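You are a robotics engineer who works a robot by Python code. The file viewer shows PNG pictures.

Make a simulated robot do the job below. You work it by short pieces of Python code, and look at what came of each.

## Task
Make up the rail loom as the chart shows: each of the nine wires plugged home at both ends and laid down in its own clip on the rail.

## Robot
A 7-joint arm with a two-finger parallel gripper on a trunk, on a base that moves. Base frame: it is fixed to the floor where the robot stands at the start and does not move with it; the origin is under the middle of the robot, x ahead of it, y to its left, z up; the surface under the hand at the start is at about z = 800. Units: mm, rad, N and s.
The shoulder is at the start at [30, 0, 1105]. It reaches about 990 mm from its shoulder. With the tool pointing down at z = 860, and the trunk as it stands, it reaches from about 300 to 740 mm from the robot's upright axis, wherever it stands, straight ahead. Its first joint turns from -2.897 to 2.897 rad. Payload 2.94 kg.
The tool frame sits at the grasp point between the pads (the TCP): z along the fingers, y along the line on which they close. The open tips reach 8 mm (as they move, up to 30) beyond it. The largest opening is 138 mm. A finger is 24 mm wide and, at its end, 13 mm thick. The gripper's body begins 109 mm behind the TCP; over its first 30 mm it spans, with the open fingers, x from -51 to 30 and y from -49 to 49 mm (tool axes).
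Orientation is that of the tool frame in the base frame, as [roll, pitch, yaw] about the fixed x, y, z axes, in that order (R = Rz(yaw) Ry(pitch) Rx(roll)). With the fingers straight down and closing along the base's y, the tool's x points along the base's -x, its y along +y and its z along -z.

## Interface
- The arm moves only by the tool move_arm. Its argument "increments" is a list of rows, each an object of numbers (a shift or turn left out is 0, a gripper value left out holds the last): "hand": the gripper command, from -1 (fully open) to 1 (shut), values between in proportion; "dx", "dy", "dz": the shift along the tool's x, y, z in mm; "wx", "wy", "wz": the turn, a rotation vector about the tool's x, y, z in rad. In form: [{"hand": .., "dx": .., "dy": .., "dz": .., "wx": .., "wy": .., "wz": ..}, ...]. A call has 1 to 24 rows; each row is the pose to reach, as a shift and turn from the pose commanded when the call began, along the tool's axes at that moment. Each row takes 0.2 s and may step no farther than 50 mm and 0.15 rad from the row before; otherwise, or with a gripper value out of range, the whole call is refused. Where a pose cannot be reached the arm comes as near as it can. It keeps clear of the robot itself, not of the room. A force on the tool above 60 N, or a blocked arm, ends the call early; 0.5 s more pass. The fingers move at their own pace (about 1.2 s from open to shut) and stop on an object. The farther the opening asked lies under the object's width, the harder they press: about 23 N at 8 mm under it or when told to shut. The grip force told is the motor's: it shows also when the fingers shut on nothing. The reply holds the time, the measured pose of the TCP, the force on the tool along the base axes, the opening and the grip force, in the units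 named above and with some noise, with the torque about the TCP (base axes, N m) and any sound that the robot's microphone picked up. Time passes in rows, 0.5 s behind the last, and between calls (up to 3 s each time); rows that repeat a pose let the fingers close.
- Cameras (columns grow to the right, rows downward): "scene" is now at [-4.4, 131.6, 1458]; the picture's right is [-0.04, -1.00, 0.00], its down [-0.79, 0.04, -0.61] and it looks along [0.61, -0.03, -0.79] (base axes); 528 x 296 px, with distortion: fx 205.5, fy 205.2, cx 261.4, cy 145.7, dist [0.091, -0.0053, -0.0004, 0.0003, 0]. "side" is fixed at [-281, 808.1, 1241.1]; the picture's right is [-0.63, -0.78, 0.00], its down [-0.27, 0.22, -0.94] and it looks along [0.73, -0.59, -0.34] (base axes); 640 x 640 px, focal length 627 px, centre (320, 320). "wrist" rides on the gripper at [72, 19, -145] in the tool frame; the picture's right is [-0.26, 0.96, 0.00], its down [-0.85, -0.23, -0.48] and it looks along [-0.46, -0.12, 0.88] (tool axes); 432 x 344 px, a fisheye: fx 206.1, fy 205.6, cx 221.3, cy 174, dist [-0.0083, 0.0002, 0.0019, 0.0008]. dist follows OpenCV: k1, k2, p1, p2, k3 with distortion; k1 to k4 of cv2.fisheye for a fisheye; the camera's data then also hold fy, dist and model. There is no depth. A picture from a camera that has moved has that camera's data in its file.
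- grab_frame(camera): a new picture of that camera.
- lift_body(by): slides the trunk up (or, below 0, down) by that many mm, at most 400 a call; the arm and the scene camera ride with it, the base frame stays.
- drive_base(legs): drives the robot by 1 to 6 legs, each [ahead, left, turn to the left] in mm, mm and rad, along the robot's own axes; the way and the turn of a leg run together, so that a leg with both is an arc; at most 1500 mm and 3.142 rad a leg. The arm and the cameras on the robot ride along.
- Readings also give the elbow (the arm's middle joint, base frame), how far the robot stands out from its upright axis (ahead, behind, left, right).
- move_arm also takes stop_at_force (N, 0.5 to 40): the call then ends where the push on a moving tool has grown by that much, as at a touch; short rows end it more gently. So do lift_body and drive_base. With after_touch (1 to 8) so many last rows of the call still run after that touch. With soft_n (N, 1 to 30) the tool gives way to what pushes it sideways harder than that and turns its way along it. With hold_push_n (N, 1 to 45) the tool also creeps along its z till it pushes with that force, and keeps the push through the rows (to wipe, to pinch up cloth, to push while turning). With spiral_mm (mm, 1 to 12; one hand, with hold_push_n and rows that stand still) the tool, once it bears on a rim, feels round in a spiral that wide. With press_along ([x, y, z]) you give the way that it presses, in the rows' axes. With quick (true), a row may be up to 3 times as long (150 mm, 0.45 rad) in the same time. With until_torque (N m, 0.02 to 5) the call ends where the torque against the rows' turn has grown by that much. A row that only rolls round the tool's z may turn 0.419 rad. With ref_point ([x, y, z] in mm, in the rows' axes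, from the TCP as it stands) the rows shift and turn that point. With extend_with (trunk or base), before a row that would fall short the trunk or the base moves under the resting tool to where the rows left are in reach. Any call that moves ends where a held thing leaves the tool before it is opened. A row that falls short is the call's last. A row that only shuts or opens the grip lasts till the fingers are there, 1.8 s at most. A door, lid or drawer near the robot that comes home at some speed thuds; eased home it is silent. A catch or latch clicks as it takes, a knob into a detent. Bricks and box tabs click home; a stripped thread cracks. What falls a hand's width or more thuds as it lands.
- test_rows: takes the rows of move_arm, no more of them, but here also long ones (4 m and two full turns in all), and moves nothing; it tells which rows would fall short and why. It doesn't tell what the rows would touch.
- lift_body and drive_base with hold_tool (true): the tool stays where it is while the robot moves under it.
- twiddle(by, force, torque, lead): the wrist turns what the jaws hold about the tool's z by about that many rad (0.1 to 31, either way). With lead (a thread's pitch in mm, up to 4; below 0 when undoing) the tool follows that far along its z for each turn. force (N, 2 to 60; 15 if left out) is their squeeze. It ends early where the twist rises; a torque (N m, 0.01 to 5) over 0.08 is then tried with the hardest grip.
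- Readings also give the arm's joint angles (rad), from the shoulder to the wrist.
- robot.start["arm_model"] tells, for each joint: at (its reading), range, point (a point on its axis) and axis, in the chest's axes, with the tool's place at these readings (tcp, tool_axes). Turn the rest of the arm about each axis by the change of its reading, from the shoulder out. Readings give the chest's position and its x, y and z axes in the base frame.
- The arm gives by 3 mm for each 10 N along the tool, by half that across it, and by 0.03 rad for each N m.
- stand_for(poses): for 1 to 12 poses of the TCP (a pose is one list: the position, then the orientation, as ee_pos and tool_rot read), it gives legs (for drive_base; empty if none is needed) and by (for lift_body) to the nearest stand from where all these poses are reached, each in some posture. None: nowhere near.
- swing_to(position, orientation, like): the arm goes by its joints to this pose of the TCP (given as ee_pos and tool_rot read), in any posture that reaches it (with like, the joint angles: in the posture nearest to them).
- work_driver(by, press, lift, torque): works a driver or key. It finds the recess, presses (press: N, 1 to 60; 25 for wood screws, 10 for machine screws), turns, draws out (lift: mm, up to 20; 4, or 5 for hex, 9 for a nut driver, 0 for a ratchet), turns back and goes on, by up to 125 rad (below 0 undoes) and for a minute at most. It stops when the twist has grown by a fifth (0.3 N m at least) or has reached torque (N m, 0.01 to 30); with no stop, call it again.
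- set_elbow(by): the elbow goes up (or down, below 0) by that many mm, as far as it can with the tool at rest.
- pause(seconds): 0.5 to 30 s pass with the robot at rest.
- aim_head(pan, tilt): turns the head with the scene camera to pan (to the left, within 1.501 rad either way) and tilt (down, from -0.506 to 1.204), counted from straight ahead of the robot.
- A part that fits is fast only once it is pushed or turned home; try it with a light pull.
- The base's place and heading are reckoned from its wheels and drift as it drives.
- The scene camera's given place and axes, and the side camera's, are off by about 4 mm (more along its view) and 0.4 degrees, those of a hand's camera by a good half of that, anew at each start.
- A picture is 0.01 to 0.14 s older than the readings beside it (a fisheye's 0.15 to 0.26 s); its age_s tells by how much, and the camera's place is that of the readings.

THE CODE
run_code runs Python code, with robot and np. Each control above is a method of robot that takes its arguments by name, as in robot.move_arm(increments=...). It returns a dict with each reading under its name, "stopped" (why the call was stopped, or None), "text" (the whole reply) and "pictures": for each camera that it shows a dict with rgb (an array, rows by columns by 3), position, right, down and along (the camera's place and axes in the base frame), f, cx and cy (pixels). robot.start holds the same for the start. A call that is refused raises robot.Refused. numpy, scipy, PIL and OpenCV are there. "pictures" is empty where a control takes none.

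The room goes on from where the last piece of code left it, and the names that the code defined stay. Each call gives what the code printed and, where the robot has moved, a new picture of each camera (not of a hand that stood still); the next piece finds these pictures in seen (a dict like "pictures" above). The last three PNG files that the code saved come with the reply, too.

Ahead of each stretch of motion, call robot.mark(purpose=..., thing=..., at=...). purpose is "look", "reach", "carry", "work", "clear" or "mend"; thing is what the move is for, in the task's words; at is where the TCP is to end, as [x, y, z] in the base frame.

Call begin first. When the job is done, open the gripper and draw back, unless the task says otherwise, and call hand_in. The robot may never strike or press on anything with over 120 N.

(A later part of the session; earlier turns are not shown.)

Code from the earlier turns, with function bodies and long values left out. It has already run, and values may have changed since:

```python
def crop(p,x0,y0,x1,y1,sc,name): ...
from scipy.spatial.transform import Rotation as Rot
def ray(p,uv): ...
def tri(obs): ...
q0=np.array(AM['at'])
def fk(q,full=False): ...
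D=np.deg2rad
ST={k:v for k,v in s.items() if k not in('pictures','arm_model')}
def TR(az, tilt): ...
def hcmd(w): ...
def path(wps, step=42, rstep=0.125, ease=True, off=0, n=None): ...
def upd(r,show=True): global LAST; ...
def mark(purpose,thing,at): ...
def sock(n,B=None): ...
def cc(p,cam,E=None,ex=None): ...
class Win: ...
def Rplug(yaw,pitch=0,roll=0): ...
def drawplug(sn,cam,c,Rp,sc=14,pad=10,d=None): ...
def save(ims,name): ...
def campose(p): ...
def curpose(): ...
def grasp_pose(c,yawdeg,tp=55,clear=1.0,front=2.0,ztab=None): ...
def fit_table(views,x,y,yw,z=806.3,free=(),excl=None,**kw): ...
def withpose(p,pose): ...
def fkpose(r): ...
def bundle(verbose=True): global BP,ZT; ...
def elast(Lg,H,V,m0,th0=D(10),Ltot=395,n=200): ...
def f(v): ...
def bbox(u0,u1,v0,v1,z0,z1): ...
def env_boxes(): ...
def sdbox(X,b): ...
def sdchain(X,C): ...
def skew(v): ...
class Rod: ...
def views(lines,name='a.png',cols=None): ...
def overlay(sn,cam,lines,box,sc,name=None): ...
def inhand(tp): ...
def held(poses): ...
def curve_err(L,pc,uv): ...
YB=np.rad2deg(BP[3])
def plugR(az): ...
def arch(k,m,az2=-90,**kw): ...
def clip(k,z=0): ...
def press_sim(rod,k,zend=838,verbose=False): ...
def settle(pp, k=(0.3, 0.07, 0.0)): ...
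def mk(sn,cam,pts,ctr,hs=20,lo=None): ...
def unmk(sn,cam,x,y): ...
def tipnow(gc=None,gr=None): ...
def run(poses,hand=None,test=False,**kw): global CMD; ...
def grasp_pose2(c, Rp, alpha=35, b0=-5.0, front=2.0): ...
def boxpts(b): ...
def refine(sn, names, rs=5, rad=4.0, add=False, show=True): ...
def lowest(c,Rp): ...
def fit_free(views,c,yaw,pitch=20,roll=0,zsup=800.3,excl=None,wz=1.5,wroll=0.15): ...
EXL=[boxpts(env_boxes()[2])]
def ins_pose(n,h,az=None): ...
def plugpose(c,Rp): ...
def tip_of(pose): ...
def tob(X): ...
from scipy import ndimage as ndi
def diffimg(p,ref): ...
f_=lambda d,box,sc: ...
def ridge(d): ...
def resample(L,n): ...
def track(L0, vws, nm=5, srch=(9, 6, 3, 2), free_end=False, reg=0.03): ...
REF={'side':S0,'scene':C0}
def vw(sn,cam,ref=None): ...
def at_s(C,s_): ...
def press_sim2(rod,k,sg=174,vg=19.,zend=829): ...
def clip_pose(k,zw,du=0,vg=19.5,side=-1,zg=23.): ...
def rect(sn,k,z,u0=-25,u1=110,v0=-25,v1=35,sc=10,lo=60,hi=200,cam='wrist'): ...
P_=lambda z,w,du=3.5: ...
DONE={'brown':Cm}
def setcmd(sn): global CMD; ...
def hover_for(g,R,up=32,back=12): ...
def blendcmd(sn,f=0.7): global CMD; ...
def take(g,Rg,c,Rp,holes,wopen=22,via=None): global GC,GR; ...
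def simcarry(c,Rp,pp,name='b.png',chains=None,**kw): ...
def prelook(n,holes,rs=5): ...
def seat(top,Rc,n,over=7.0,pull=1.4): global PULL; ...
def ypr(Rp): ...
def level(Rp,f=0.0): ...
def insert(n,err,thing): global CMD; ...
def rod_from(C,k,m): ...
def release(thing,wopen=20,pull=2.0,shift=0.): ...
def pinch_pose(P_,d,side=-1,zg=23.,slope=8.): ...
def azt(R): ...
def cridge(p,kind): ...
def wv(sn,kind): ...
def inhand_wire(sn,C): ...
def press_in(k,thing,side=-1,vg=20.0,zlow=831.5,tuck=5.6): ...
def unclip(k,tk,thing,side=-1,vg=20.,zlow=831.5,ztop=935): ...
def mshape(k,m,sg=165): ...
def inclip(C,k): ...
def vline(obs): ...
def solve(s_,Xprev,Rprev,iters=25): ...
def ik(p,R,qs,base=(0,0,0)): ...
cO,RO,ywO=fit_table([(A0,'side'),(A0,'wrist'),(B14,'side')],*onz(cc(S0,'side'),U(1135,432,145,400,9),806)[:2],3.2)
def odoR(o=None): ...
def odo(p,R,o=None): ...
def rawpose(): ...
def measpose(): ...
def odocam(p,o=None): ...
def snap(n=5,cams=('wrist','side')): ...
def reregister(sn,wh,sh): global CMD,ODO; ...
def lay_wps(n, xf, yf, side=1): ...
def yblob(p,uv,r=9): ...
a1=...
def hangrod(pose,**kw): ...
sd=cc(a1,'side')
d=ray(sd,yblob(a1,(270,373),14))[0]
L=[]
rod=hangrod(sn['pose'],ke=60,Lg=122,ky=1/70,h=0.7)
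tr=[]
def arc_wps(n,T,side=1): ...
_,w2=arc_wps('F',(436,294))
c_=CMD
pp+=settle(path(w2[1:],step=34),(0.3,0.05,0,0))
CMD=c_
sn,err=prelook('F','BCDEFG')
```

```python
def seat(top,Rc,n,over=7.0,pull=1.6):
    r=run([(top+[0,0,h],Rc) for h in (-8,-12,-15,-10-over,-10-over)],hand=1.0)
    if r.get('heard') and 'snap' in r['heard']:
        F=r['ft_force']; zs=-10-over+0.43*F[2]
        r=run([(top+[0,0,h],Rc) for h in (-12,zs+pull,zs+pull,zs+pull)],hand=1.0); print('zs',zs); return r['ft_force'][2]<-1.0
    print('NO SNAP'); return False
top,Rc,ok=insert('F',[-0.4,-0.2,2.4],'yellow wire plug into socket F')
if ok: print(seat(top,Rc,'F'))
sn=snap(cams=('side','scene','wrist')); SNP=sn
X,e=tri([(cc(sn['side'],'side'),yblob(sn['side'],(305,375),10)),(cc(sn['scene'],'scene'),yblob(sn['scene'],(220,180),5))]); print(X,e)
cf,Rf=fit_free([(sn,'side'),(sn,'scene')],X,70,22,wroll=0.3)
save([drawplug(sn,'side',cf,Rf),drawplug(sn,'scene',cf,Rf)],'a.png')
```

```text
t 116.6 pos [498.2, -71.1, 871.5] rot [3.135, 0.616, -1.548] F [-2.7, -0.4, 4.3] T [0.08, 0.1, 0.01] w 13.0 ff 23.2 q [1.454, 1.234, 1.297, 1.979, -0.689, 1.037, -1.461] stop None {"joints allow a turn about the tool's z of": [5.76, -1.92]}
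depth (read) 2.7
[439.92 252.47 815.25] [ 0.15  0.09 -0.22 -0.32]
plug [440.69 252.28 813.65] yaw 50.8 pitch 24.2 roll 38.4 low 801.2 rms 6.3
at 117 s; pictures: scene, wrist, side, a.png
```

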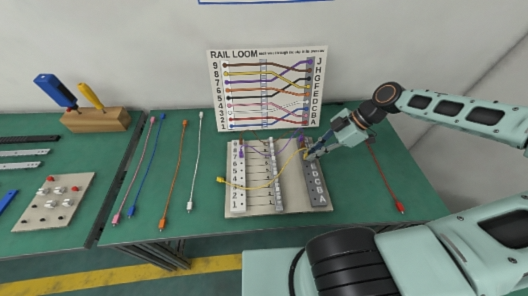

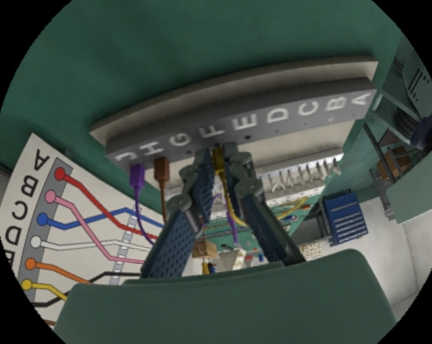

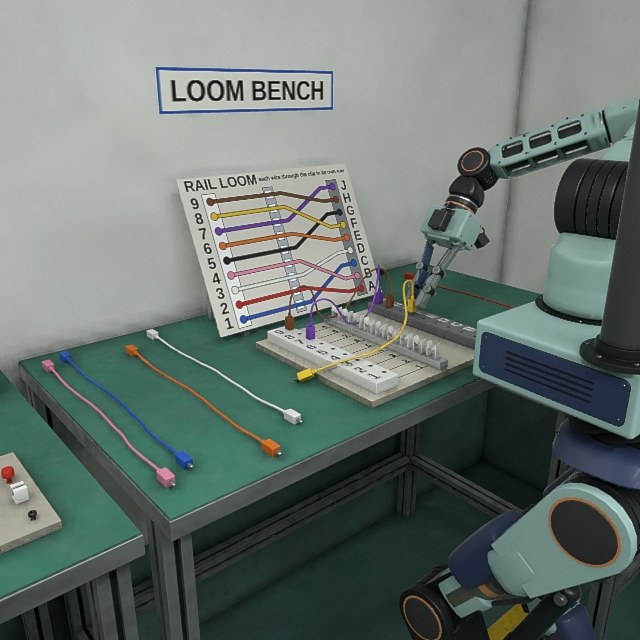

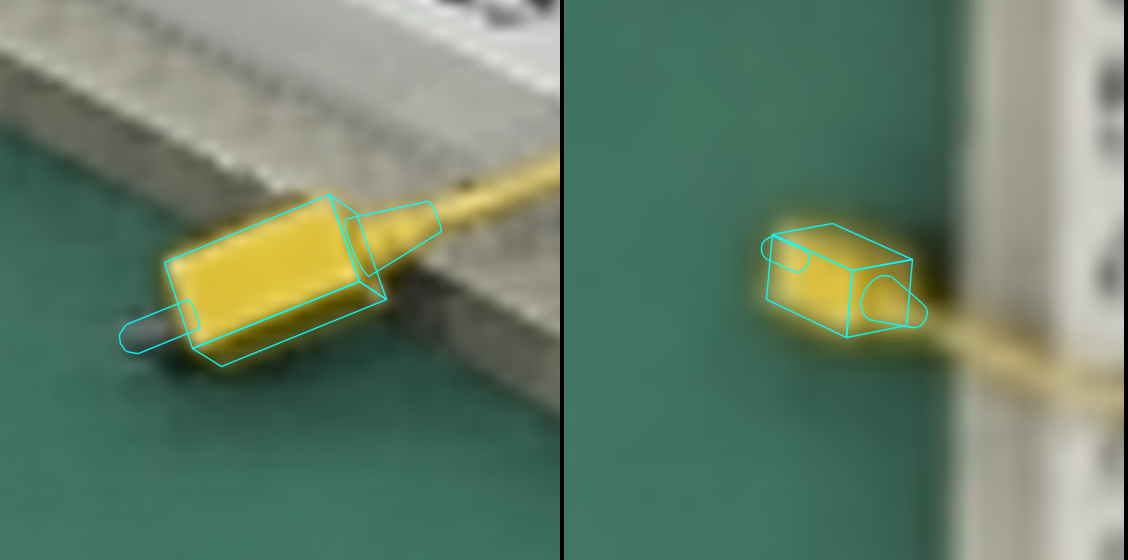

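```python
import inspect
mark('work','yellow wire plug into socket F',top-[0,0,17])
top=top+np.array([-0.3,0,0])
ok=seat(top,Rc,'F'); print(ok)
sn=snap(); 
save([mk(sn,'wrist',[sock('F')],sock('F')+[0,0,10],35),mk(sn,'side',[sock('F')],sock('F')+[0,0,10],30)],'a.png')
```

```text
t 117.7 pos [497.5, -70.6, 866.0] rot [-3.139, 0.624, -1.546] F [-1.7, -3.2, 17.7] T [0.26, 0.02, 0.04] w 13.0 ff 22.8 q [1.454, 1.25, 1.281, 1.979, -0.696, 1.023, -1.471] stop None {"joints allow a turn about the tool's z of": [5.76, -1.92], 'heard': 'snap'}
t 118.6 pos [496.6, -71.9, 864.4] rot [3.138, 0.604, -1.548] F [-0.4, -2.4, -5.3] T [-0.15, 0.0, 0.0] w 13.0 ff 23.1 q [1.456, 1.25, 1.293, 1.99, -0.721, 1.026, -1.442] stop None {'mean force': [-0.6, -2.12, -5.12], "joints allow a turn about the tool's z of": [5.76, -1.92]}
zs -9.389
True
at 119 s; pictures: scene, wrist, side, a.png
```

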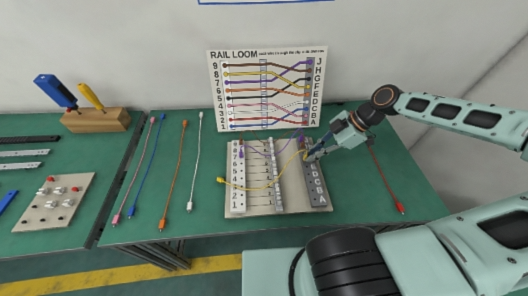

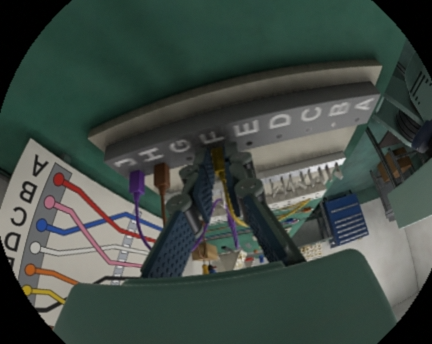

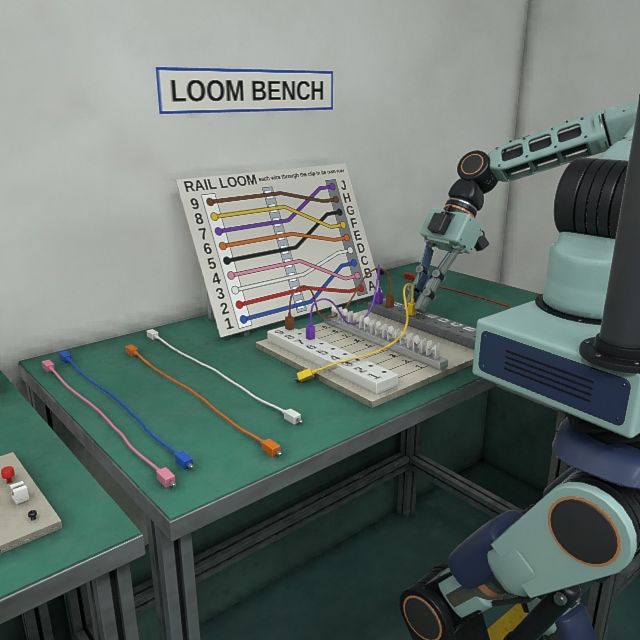

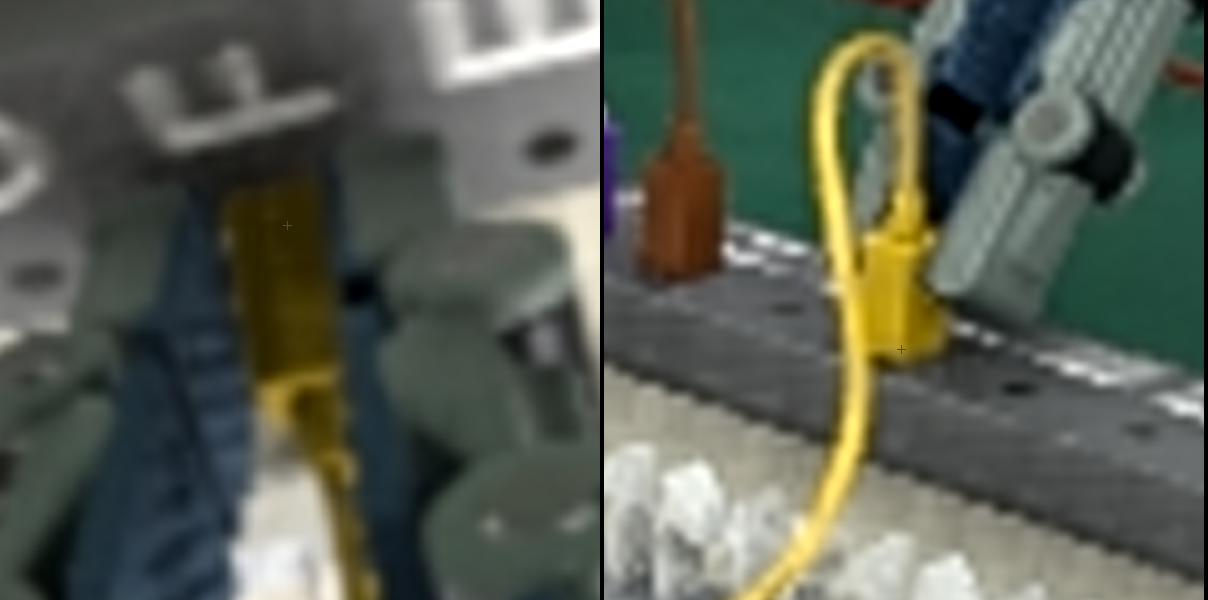

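```python
sn=snap(8,cams=('side','scene'))
cf,Rf=fit_free([(sn,'side'),(sn,'scene')],cf,51,24,38,excl=EXL)
save([drawplug(sn,'side',cf,Rf,pad=22),drawplug(sn,'scene',cf,Rf,pad=22)],'a.png')
save([mk(sn,'side',[cf],cf+[0,-90,20],110),mk(sn,'scene',[cf],cf+[0,-90,20],70)],'b.png')
```

```text
plug [441.04 251.98 813.42] yaw 49.9 pitch 24.0 roll 39.9 low 801.0 rms 4.8
at 119 s; pictures: a.png, b.png
```

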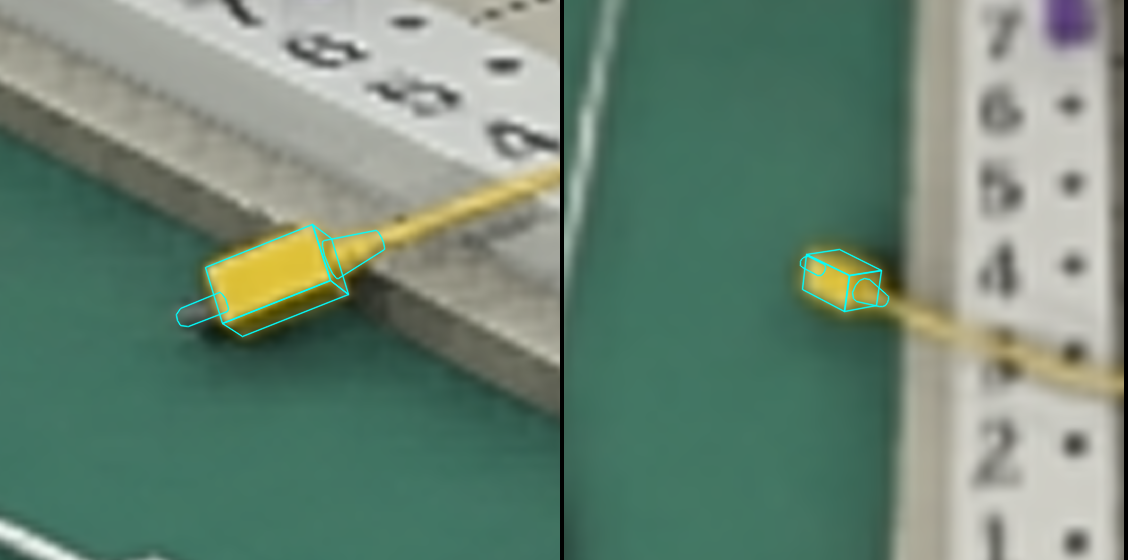

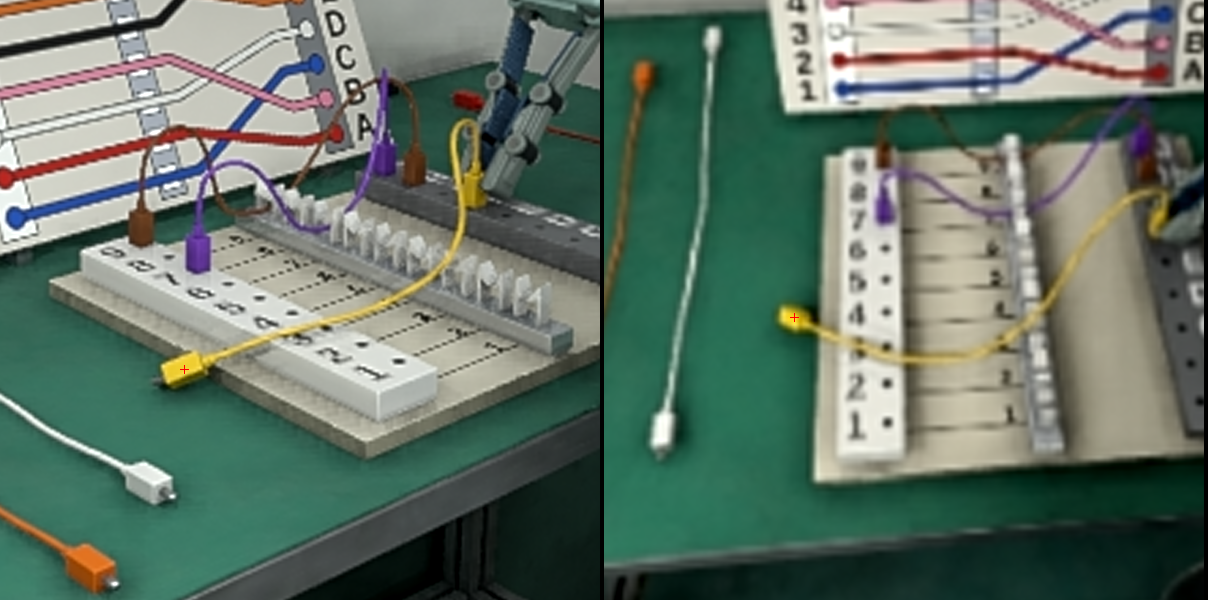

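```python
c2,R2=fit_free([(sn,'side'),(sn,'scene')],cf,51,24,-50,excl=EXL,wroll=0.0)
c1,R1=fit_free([(sn,'side'),(sn,'scene')],cf,51,24,40,excl=EXL,wroll=0.0)
# board left edge
pe=cc(sn['scene'],'scene')
print('tob plug',tob(cf))
def fingerpts(g,R,w):
    X=np.array([[x,s*y,z] for s in (1,-1) for x in np.linspace(-12,12,5) for y in np.linspace(w/2,w/2+13,4) for z in np.linspace(28,-30,30)])
    return g+X@R.T
def clearance(g,R,w):
    P=fingerpts(g,R,w); B=np.array([tob(p) for p in P]); 
    return P[:,2].min()-800, B
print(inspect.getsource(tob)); print(tob(sock(4)),tob(sock('D')),tob([441,233,812]))
for ph in (-30,-25,-20,-15,15,20,25,30):
  for b0 in (-5,-7.5):
    y,p,r=ypr(cf_R:=R1); g,R=grasp_pose2(c1,Rplug(D(y),D(p),D(ph)),b0=b0,front=2.4)
    ct,B=clearance(g,R,22); ve=tob([441,233,812])[1]
    P=fingerpts(g,R,22)
    db=np.min(np.hypot(np.maximum(B[:,1]-ve,0),np.maximum(P[:,2]-812,0))); ds=np.min(np.hypot(np.maximum(B[:,1]-(tob(sock(4))[1]+40),0),np.maximum(P[:,2]-832.4,0)))
    print(ph,b0,'table %.1f board %.1f strip %.1f'%(ct,db,ds))
```

```text
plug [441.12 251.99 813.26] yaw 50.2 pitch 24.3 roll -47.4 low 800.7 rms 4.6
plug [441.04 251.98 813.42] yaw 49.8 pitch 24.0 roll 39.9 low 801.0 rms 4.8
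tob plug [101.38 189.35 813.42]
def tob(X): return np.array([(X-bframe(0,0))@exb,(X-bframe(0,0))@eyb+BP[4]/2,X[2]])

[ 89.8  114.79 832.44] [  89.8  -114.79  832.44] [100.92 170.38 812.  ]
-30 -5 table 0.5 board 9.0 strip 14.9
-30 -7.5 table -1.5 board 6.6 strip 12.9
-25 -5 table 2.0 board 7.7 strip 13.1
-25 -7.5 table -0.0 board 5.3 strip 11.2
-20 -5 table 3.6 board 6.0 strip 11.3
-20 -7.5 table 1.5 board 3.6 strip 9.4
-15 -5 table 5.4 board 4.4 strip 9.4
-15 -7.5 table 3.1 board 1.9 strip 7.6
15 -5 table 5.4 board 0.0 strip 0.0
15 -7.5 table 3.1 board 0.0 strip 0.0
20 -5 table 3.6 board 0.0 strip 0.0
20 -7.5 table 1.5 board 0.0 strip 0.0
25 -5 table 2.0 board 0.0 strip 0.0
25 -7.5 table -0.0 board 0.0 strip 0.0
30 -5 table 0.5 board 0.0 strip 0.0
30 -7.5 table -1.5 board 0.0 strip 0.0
at 119 s; pictures: none, as the robot has not moved
```

```python
cf,Rf=c2,R2
def rolled(Rp,r): y,p,_=ypr(Rp); return Rplug(D(y),D(p),D(r))
g,Rg=grasp_pose2(cf,rolled(Rf,-24),b0=-6,front=2.4)
hv=hover_for(g,Rg,30,12); print(g,hv[0],Rg.round(2))
CM0=CMD
rel=release('yellow wire plug in F',24)
CMD=(rel[-1][0],rel[-1][1])
pp=settle(path([((485,-105,965),TR(-115,-20)),((455,30,990),TR(-190,0)),((425,180,935),TR(-270,15)),hv],step=45,rstep=0.14),(0.25,0,0,0))
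CMD=CM0
rows=rel+[(p,R,hcmd(22)) for p,R in pp]
print(len(rows)); print(run(rows,test=True))
```

```text
[427.49 248.31 838.46] [421.26 245.2  878.23] [[ 0.28  0.81  0.52]
 [ 0.85 -0.46  0.26]
 [ 0.45  0.37 -0.81]]
38
would fall short: row 17, 18, 19 (row 17: joint 4 at its end (1 is at the shoulder); short by 30.0 mm and 0.297 rad; the last pose is in reach with the trunk moved by -150.0 mm; with extend_with the robot looks for a place from which the rows are in reach)
at 119 s; pictures: scene, wrist, side
```

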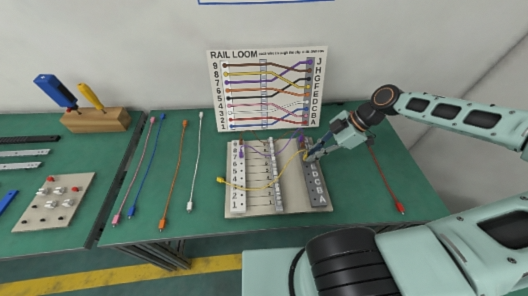

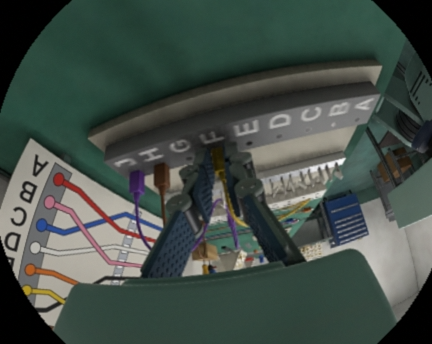

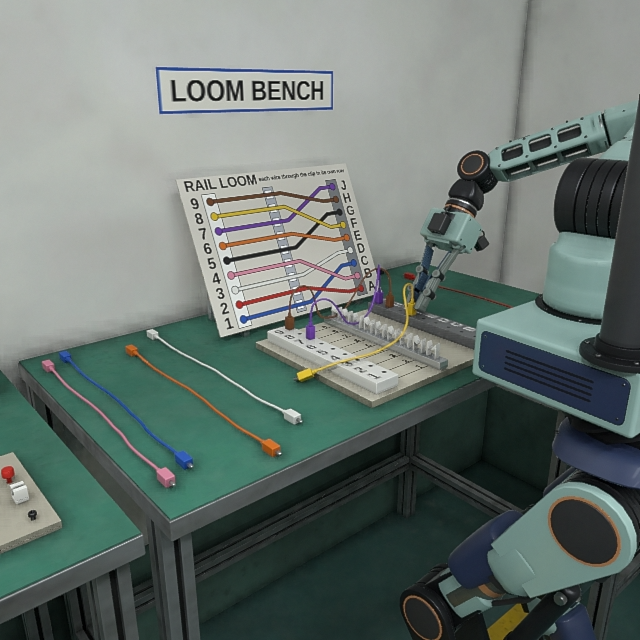

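```python
qn=np.array(ST['joint angles'])
def wdist(p,R,base): return np.linalg.norm(p-202*R[:,2]-70*R[:,2]*1-np.array([base[0]+30,base[1],1105.9]))
qq=q0.copy()
for q4 in (0.035,0.3,0.6,1,1.5,2,2.3,2.5,2.566):
    qq[3]=q4; _,_,pts,_=fk(qq,True); print(q4,round(np.linalg.norm(pts[5]-pts[1])),end='; ')
print()
gO,RgO=grasp_pose(cO,D(181) if abs(ywO)<7 else 181,clear=1.5,front=2.4)
print(ywO,gO,RgO.round(2))
RB=Rot.from_euler('y',-D(14)).as_matrix()@TR(-88,0)
poses={'yfree hover':hv,'yfree':(g,Rg),'ins8':ins_pose(8,0),'clip8':clip_pose(8,831),'pinch8':(np.array([540,100,1010.]),TR(-90,0)),'orange':(gO,RgO),'hangO':(np.array([400,300,1185.]),TR(-90,0)),'insE':ins_pose('E',0),'ins6':ins_pose(6,0),'black':(np.array([812,-268,830.]),RB)}
for b in ((90,0),(90,-70),(90,-100),(50,-50),(20,0),(0,0),(40,-100)):
    print(b,{k:int(wdist(*v,b)) for k,v in poses.items()})
```

```text
0.035 711; 0.3 712; 0.6 698; 1 656; 1.5 566; 2 441; 2.3 353; 2.5 289; 2.566 267; 
180.80630587407694 [327.48 412.84 827.44] [[-0.57 -0.02 -0.82]
 [-0.01  1.   -0.01]
 [ 0.82 -0.   -0.57]]
(90, 0) {'yfree hover': 237, 'yfree': 247, 'ins8': 556, 'clip8': 442, 'pinch8': 466, 'orange': 611, 'hangO': 540, 'insE': 419, 'ins6': 511, 'black': 681}
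(90, -70) {'yfree hover': 292, 'yfree': 302, 'ins8': 603, 'clip8': 460, 'pinch8': 486, 'orange': 661, 'hangO': 581, 'insE': 385, 'ins6': 562, 'black': 656}
(90, -100) {'yfree hover': 318, 'yfree': 327, 'ins8': 625, 'clip8': 471, 'pinch8': 497, 'orange': 683, 'hangO': 601, 'insE': 374, 'ins6': 585, 'black': 648}
(50, -50) {'yfree hover': 300, 'yfree': 310, 'ins8': 619, 'clip8': 492, 'pinch8': 514, 'orange': 673, 'hangO': 590, 'insE': 430, 'ins6': 574, 'black': 701}
(20, 0) {'yfree hover': 288, 'yfree': 299, 'ins8': 611, 'clip8': 510, 'pinch8': 530, 'orange': 662, 'hangO': 579, 'insE': 479, 'ins6': 563, 'black': 746}
(0, 0) {'yfree hover': 305, 'yfree': 315, 'ins8': 628, 'clip8': 530, 'pinch8': 548, 'orange': 677, 'hangO': 591, 'insE': 497, 'ins6': 579, 'black': 764}
(40, -100) {'yfree hover': 345, 'yfree': 355, 'ins8': 660, 'clip8': 517, 'pinch8': 540, 'orange': 715, 'hangO': 626, 'insE': 421, 'ins6': 617, 'black': 696}
at 119 s; pictures: none, as the robot has not moved
```

```python
rel=release('yellow wire plug in F',22)
p1,R1_=rel[-1][0],rel[-1][1]
rows=rel+[(p1+[0,-5,18],R1_,hcmd(22)),(p1+[0,-6,24],R1_,hcmd(22))]
run(rows)
mark('reach','free plug of the yellow wire',hv[0])
upd(robot.drive_base(legs=[[0,-70,0]],hold_tool=True))
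print(ST['robot x, y, heading'])
sn=snap(8,cams=('wrist','side','scene'))
print(CMD[0],measpose()[0])
save([mk(sn,'wrist',[sock(n) for n in 'ABCDEFG'],sock('E'),120)],'a.png')
```

```text
t 120.5 pos [498.2, -99.1, 932.7] rot [3.139, 0.613, -1.548] F [-0.1, 0.1, 1.0] T [0.01, 0.01, -0.02] w 21.8 ff 0.1 q [1.52, 1.176, 1.408, 1.92, -0.604, 1.178, -1.491] stop None {"joints allow a turn about the tool's z of": [5.585, -1.92]}
t 122.5 pos [499.0, -99.0, 931.3] rot [3.137, 0.613, -1.548] F [-0.2, 0.0, 0.2] T [-0.01, -0.02, 0.03] w 21.8 ff 0.1 q [1.447, 1.138, 1.426, 2.042, -0.6, 1.04, -1.351] stop None {}
[90.0, -68.5, -0.001]
[497.63 -99.56 934.34] [ 498.55 -100.09  931.3 ]
at 123 s; pictures: scene, wrist, side, a.png
```

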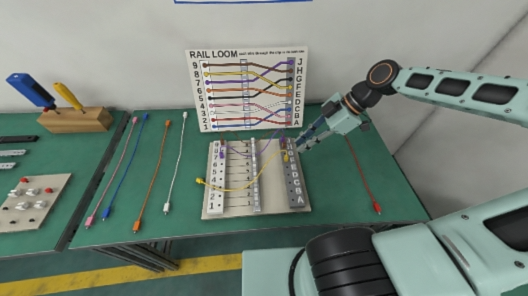

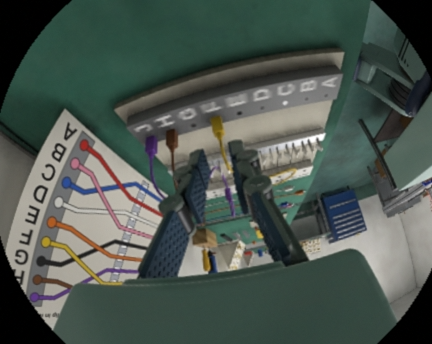

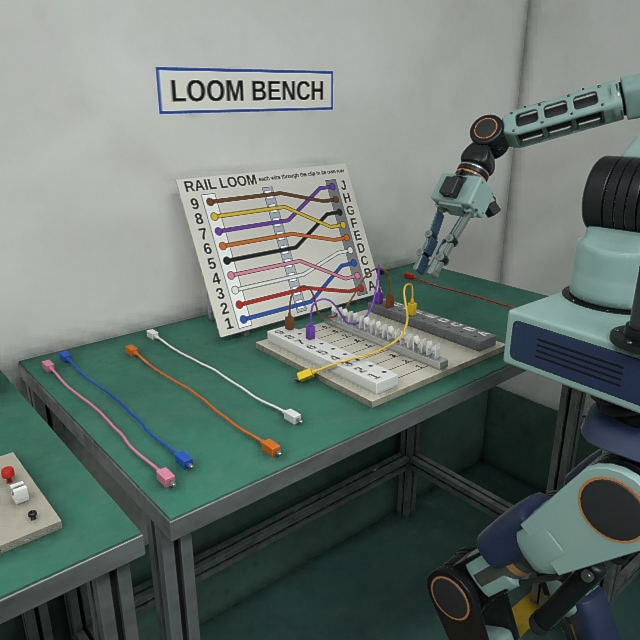

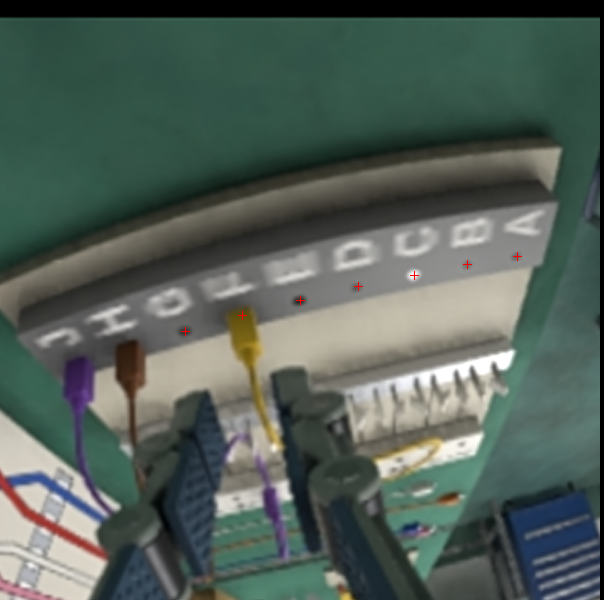

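```python
reregister(sn,['A','B','D','E','G'],[1,2,4,5,6,'A','B','C','D'])
print(type(REF),REF.keys() if isinstance(REF,dict) else None)
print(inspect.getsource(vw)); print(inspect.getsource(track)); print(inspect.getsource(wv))
cf,Rf=fit_free([(sn,'side'),(sn,'scene')],cf,50,24,-47,excl=EXL,wroll=0.0)
g,Rg=grasp_pose2(cf,rolled(Rf,-24),b0=-6,front=2.4)
hv=hover_for(g,Rg,30,12)
pp=settle(path([((490,-85,975),TR(-120,-18)),((460,40,990),TR(-195,0)),((428,180,935),TR(-272,15)),hv],step=45,rstep=0.14),(0.25,0,0,0))
print(len(pp)); print(run(pp,hand=hcmd(22),test=True))
SNr2=sn
```

```text
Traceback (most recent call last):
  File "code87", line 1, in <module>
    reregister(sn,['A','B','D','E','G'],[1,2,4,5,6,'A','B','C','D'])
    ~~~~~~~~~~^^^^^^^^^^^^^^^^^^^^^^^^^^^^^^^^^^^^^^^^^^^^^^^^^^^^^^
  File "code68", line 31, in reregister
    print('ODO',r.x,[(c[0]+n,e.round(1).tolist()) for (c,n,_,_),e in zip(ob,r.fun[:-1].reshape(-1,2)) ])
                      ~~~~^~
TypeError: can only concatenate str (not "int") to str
at 123 s; pictures: none, as the robot has not moved
```

```python
reregister(sn,['A','B','D','E','G'],list('12456ABCD'))
print(type(REF),REF.keys() if isinstance(REF,dict) else None)
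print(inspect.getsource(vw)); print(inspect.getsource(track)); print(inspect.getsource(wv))
cf,Rf=fit_free([(sn,'side'),(sn,'scene')],cf,50,24,-47,excl=EXL,wroll=0.0)
g,Rg=grasp_pose2(cf,rolled(Rf,-24),b0=-6,front=2.4)
hv=hover_for(g,Rg,30,12)
pp=settle(path([((490,-85,975),TR(-120,-18)),((460,40,990),TR(-195,0)),((428,180,935),TR(-272,15)),hv],step=45,rstep=0.14),(0.25,0,0,0))
print(len(pp)); print(run(pp,hand=hcmd(22),test=True))
SNr2=sn
```

```text
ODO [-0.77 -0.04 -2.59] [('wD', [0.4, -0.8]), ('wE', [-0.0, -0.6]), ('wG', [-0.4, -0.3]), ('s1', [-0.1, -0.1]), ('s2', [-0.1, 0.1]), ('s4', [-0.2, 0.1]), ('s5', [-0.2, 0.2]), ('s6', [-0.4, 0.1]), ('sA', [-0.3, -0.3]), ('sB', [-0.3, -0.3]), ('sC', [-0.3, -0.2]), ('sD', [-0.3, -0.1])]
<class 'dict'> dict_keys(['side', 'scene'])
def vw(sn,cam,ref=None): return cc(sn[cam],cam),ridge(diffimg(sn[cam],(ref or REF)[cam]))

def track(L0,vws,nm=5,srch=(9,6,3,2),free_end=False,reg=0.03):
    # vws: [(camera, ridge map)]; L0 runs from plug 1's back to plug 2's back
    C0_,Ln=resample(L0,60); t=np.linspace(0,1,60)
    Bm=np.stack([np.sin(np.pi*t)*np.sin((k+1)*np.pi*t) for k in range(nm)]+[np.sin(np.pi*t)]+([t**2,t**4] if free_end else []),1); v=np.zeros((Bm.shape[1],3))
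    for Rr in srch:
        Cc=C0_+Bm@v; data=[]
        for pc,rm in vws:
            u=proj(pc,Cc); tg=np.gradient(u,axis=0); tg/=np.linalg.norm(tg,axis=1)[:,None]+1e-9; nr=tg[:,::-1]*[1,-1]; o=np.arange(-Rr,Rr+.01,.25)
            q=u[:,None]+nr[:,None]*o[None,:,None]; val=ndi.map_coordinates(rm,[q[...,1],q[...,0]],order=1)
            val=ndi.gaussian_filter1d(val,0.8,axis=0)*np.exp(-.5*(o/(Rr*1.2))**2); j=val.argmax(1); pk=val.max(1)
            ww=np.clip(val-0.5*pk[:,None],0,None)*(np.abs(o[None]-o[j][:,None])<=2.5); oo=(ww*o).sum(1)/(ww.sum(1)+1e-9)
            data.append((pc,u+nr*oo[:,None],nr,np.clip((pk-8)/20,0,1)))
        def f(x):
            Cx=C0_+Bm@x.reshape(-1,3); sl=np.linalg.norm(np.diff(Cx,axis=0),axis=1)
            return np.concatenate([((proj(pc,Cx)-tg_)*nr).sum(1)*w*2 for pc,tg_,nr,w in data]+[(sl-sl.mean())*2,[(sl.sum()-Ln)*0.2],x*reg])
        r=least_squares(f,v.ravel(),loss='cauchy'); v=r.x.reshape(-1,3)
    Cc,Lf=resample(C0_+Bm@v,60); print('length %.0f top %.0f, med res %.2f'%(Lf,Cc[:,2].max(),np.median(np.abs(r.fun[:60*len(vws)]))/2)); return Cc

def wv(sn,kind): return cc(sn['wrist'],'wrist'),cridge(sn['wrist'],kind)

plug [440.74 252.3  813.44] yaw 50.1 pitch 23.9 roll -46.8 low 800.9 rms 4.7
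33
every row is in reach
at 123 s; pictures: scene, wrist, side
```

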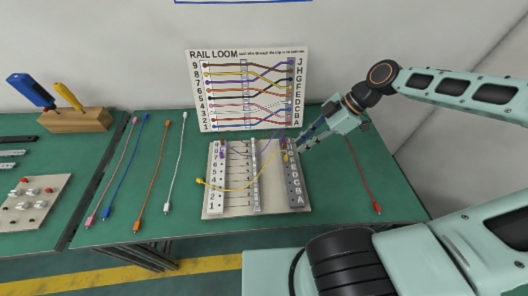

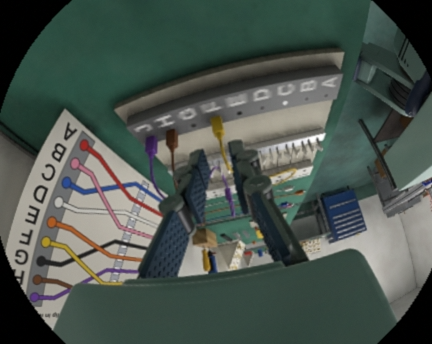

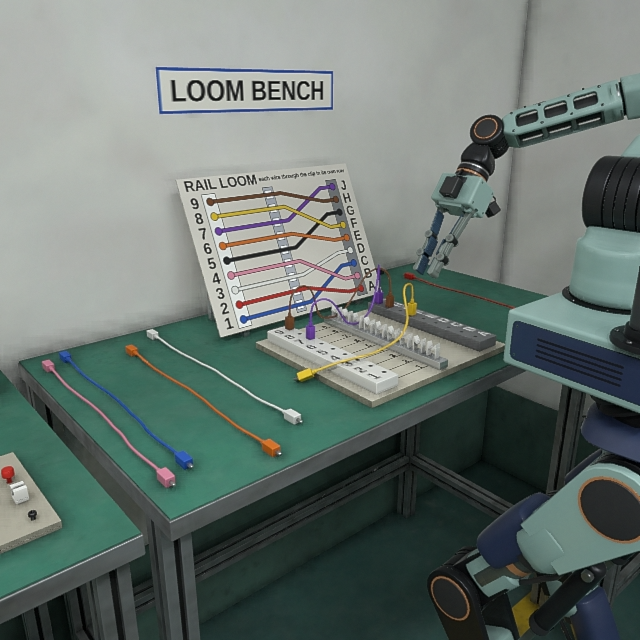

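```python
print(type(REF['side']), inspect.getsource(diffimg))
REF_old=REF; REF={'side':SNr2['side'],'scene':SNr2['scene']}
mark('reach','free plug of the yellow wire',g)
run(pp,hand=hcmd(22))
sn=snap(6,cams=('wrist','side','scene'))
refine(sn,list('14568'),add=False)
cf2,Rf2=fit_free([(sn,'wrist'),(sn,'side')],cf,50,24,-47,excl=EXL,wroll=0.0)
save([drawplug(sn,'wrist',cf2,Rf2,pad=22),drawplug(sn,'side',cf2,Rf2,pad=22)],'a.png')
```

```text
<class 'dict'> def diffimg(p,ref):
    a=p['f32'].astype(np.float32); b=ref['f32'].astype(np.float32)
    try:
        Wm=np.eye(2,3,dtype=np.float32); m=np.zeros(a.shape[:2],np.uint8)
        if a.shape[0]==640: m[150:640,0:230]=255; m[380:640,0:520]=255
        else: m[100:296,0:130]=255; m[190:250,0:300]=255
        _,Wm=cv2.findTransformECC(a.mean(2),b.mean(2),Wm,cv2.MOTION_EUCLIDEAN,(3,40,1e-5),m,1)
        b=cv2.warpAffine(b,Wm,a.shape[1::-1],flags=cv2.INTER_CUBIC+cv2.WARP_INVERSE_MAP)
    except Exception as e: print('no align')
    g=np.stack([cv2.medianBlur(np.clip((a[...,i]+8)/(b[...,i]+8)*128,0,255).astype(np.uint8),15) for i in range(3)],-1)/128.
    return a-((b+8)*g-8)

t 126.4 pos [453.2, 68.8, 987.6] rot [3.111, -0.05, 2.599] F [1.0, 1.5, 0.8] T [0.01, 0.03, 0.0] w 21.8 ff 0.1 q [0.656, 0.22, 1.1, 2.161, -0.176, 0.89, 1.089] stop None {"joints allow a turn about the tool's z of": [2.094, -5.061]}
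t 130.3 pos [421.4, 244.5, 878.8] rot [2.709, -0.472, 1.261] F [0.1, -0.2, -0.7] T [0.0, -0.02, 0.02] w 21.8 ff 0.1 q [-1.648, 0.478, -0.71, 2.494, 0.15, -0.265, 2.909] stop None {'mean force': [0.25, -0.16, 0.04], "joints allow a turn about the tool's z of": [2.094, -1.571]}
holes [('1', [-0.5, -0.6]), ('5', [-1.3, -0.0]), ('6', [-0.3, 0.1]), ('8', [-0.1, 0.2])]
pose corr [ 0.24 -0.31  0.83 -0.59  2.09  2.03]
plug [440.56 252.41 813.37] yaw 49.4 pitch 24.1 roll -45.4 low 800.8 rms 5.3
at 130 s; pictures: scene, wrist, side, a.png
```

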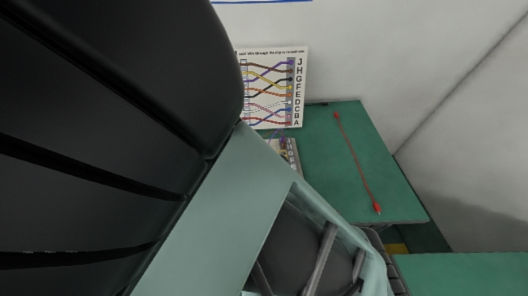

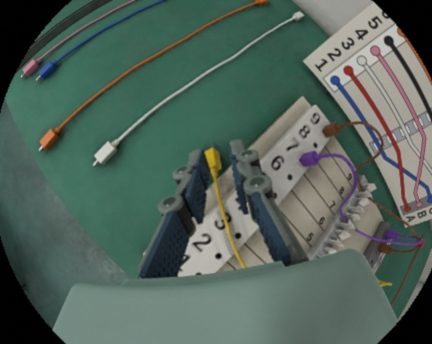

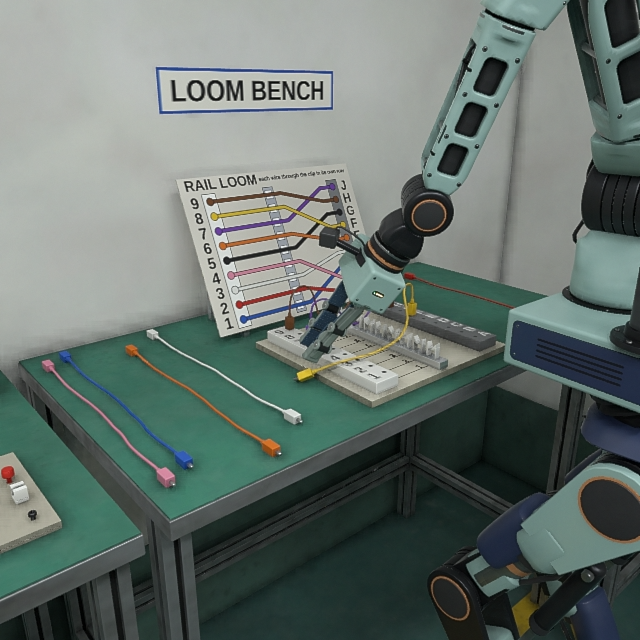

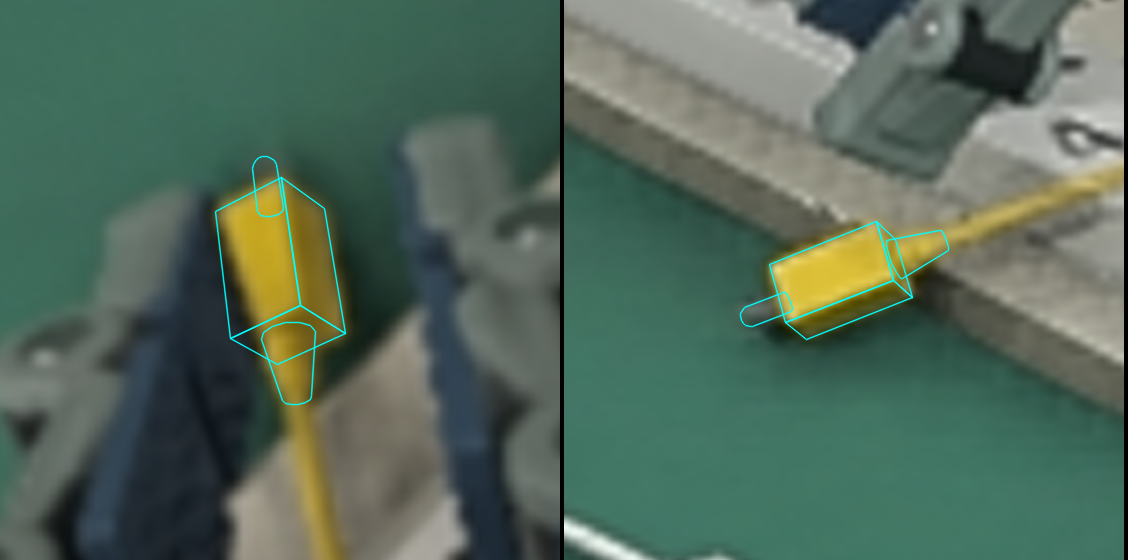

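```python
blendcmd(sn)
cf,Rf=cf2,Rf2
Rp=rolled(Rf,-24)
g,Rg=grasp_pose2(cf,Rp,b0=-6,front=2.4)
print(g, fingerpts(g,Rg,22)[:,2].min())
sn=take(g,Rg,cf,Rp,list('1568'),wopen=22)
print(ST['width'],ST['ft_force'])
save([drawplug(sn,'wrist',*held([sn['pose']])[0],pad=14),drawplug(sn,'side',*held([sn['pose']])[0],pad=20)],'a.png')
```

```text
[426.84 248.87 838.54] 801.4830220477047
t 132.4 pos [426.7, 249.5, 839.4] rot [2.711, -0.464, 1.243] F [-0.1, 0.6, 0.2] T [-0.03, 0.0, 0.0] w 13.1 ff 23.1 q [-1.421, 0.576, -0.459, 2.454, 0.326, -0.37, 2.756] stop None {"joints allow a turn about the tool's z of": [2.269, -2.269]}
holes [('5', [0.1, -0.1]), ('6', [0.2, -0.2]), ('8', [0.3, -0.2])]
pose corr [-0.09 -0.2  -0.31  0.14  0.83  0.54]
pose-cmd [-0.51  0.45  0.55]
GC [-4.65  0.25 28.98] alpha 35.07128127370379
13.1 [-0.1, 0.6, 0.2]
at 132 s; pictures: scene, wrist, side, a.png
```

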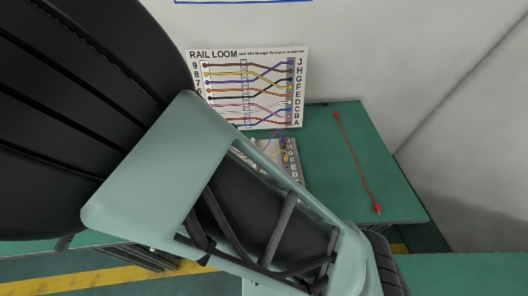

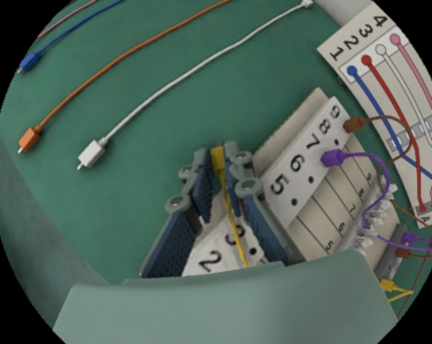

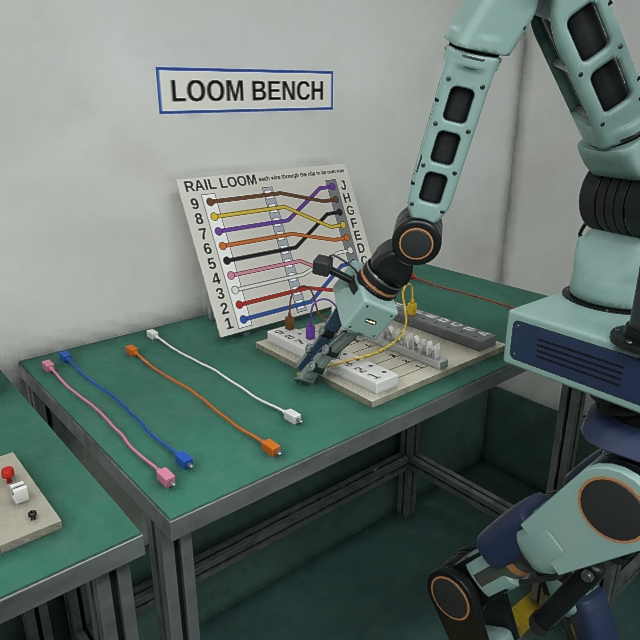

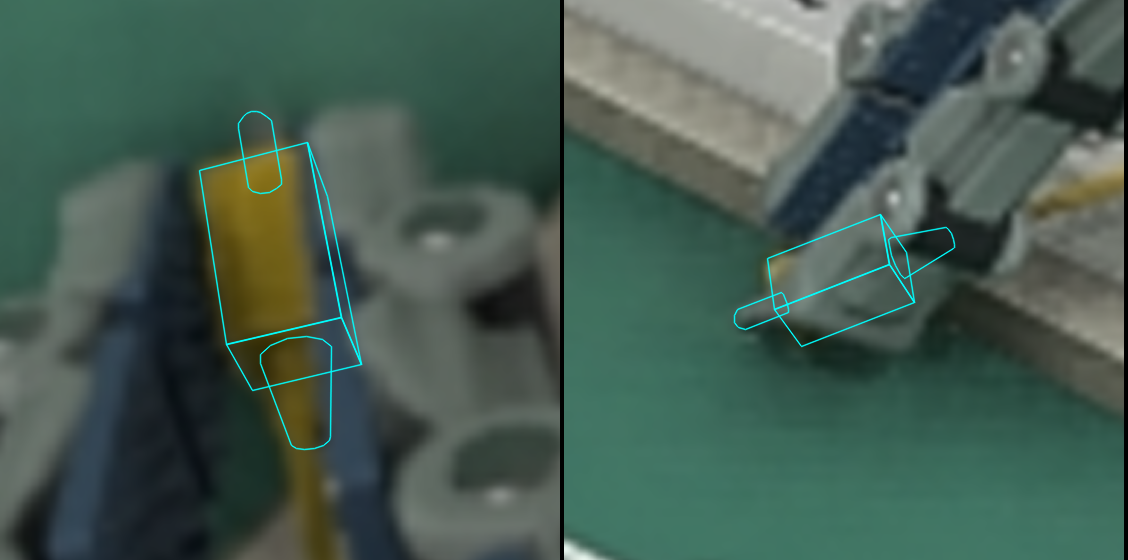

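```python
wps=[plugpose((443,251,850),Rplug(D(54),D(33),D(-18))),plugpose((478,240,905),Rplug(D(68),D(55),D(-5))),plugpose((535,218,912),Rplug(D(86),D(75),0)),ins_pose(8,36),ins_pose(8,14.5)]
pp=settle(path(wps,step=35,rstep=0.12))
print(len(pp)); t=run(pp,hand=1.0,test=True); print(t)
if t.startswith('every'):
    mark('carry','yellow wire plug to socket 8',wps[-1][0])
    run(pp,hand=1.0)
    sn,err=prelook(8,list('3456'))
```

```text
15
every row is in reach
t 135.8 pos [549.8, 200.6, 878.4] rot [3.141, 0.614, 1.601] F [-0.4, -1.1, -0.4] T [0.02, -0.01, -0.02] w 13.1 ff 22.4 q [-1.084, 0.995, -0.51, 1.312, -0.045, 1.306, 2.264] stop None {"joints allow a turn about the tool's z of": [1.396, -5.76]}
holes [('3', [0.3, -0.3]), ('4', [0.3, -0.2]), ('5', [0.2, -0.3]), ('6', [0.1, -0.2])]
pose corr [ 0.04  0.35  0.44  0.04  0.7  -0.66]
tip-sock seen [-0.56  0.25  3.99] cmd [0.  0.  4.5] read [-0.56 -0.1   3.55]
at 136 s; pictures: scene, wrist, side, a.png
```

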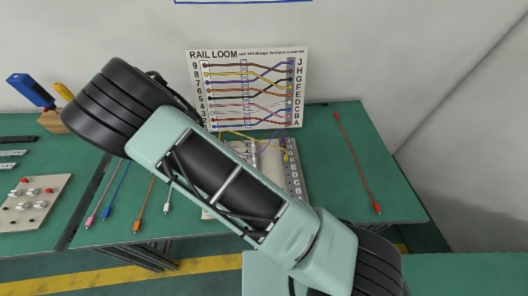

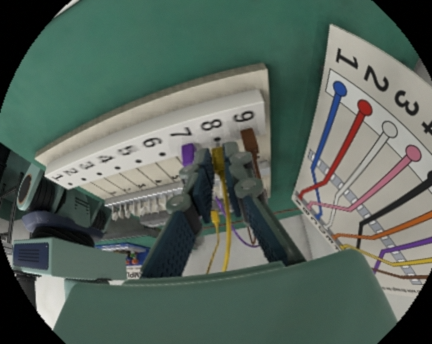

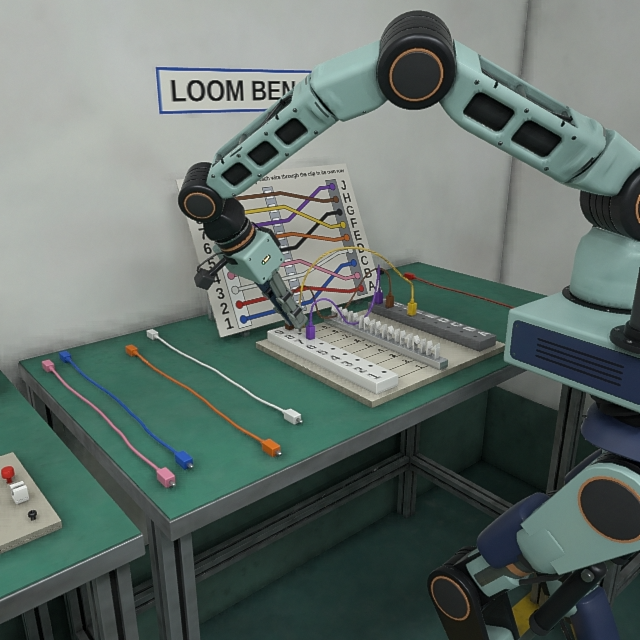

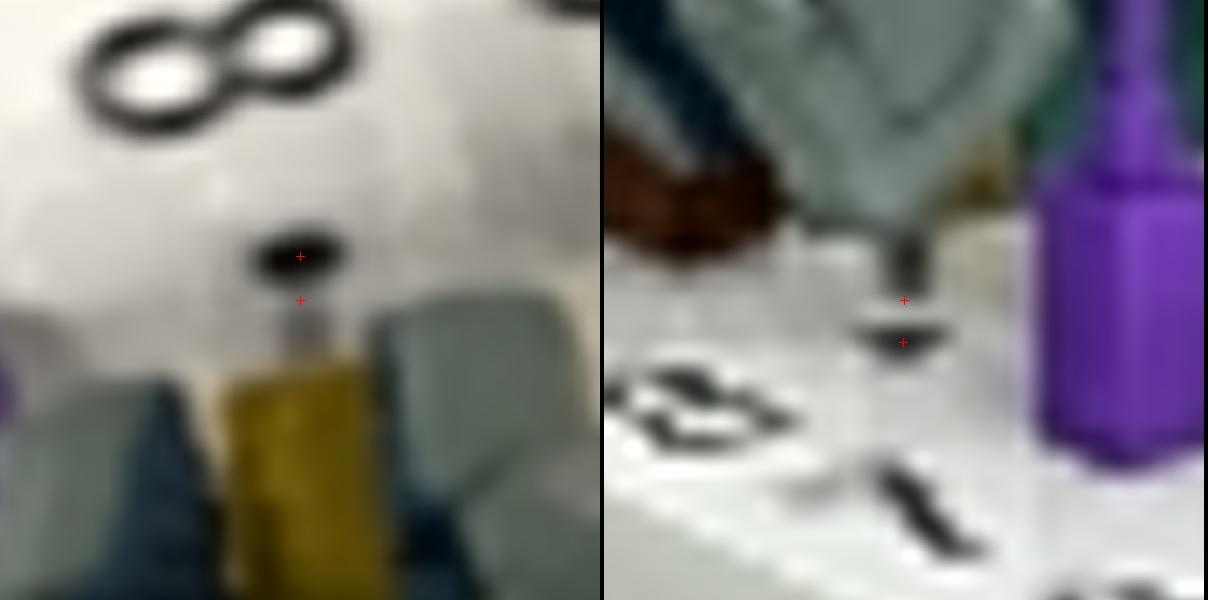

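```python
def insert(n,err,thing):
    global CMD
    p0,Rc=curpose(); top=p0-np.array(err); z0=measpose()[0][2]-err[2]
    mark('work',thing,top-[0,0,10])
    r=run([(top+[0,0,h],Rc) for h in (2,-0.5,-2.5,-4,-4.2)],hand=1.0,stop_at_force=5.5)
    depth=z0-measpose()[0][2]; print('depth (read) %.1f'%depth)
    if r['stopped']:
        CMD=(np.array([top[0],top[1],top[2]-depth]),Rc); return top,Rc,False
    return top,Rc,r['ft_force'][2]<4.9
err=err+np.array([-0.1,-0.3,0])
top,Rc,ok=insert(8,err,'yellow wire plug into socket 8')
if ok: print(seat(top,Rc,8))
```

```text
t 137.0 pos [551.2, 202.2, 872.4] rot [-3.141, 0.614, 1.597] F [0.1, 0.4, 3.2] T [-0.07, -0.02, -0.01] w 13.1 ff 23.2 q [-1.082, 1.007, -0.508, 1.307, -0.044, 1.3, 2.267] stop None {"joints allow a turn about the tool's z of": [1.396, -5.76]}
depth (read) 2.0
t 138.1 pos [550.7, 200.9, 864.2] rot [3.141, 0.621, 1.597] F [-1.1, 0.1, 14.7] T [-0.26, 0.07, -0.03] w 13.1 ff 22.9 q [-1.08, 1.028, -0.504, 1.295, -0.044, 1.3, 2.274] stop None {"joints allow a turn about the tool's z of": [1.396, -5.934], 'heard': 'snap'}
t 139.0 pos [550.8, 200.5, 864.4] rot [3.141, 0.612, 1.6] F [0.1, -0.5, 0.3] T [-0.01, 0.0, 0.03] w 13.1 ff 22.9 q [-1.079, 1.018, -0.504, 1.307, -0.04, 1.29, 2.271] stop None {'mean force': [0.2, -0.41, 0.17], "joints allow a turn about the tool's z of": [1.396, -5.76]}
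zs -10.679
False
at 139 s; pictures: scene, wrist, side
```

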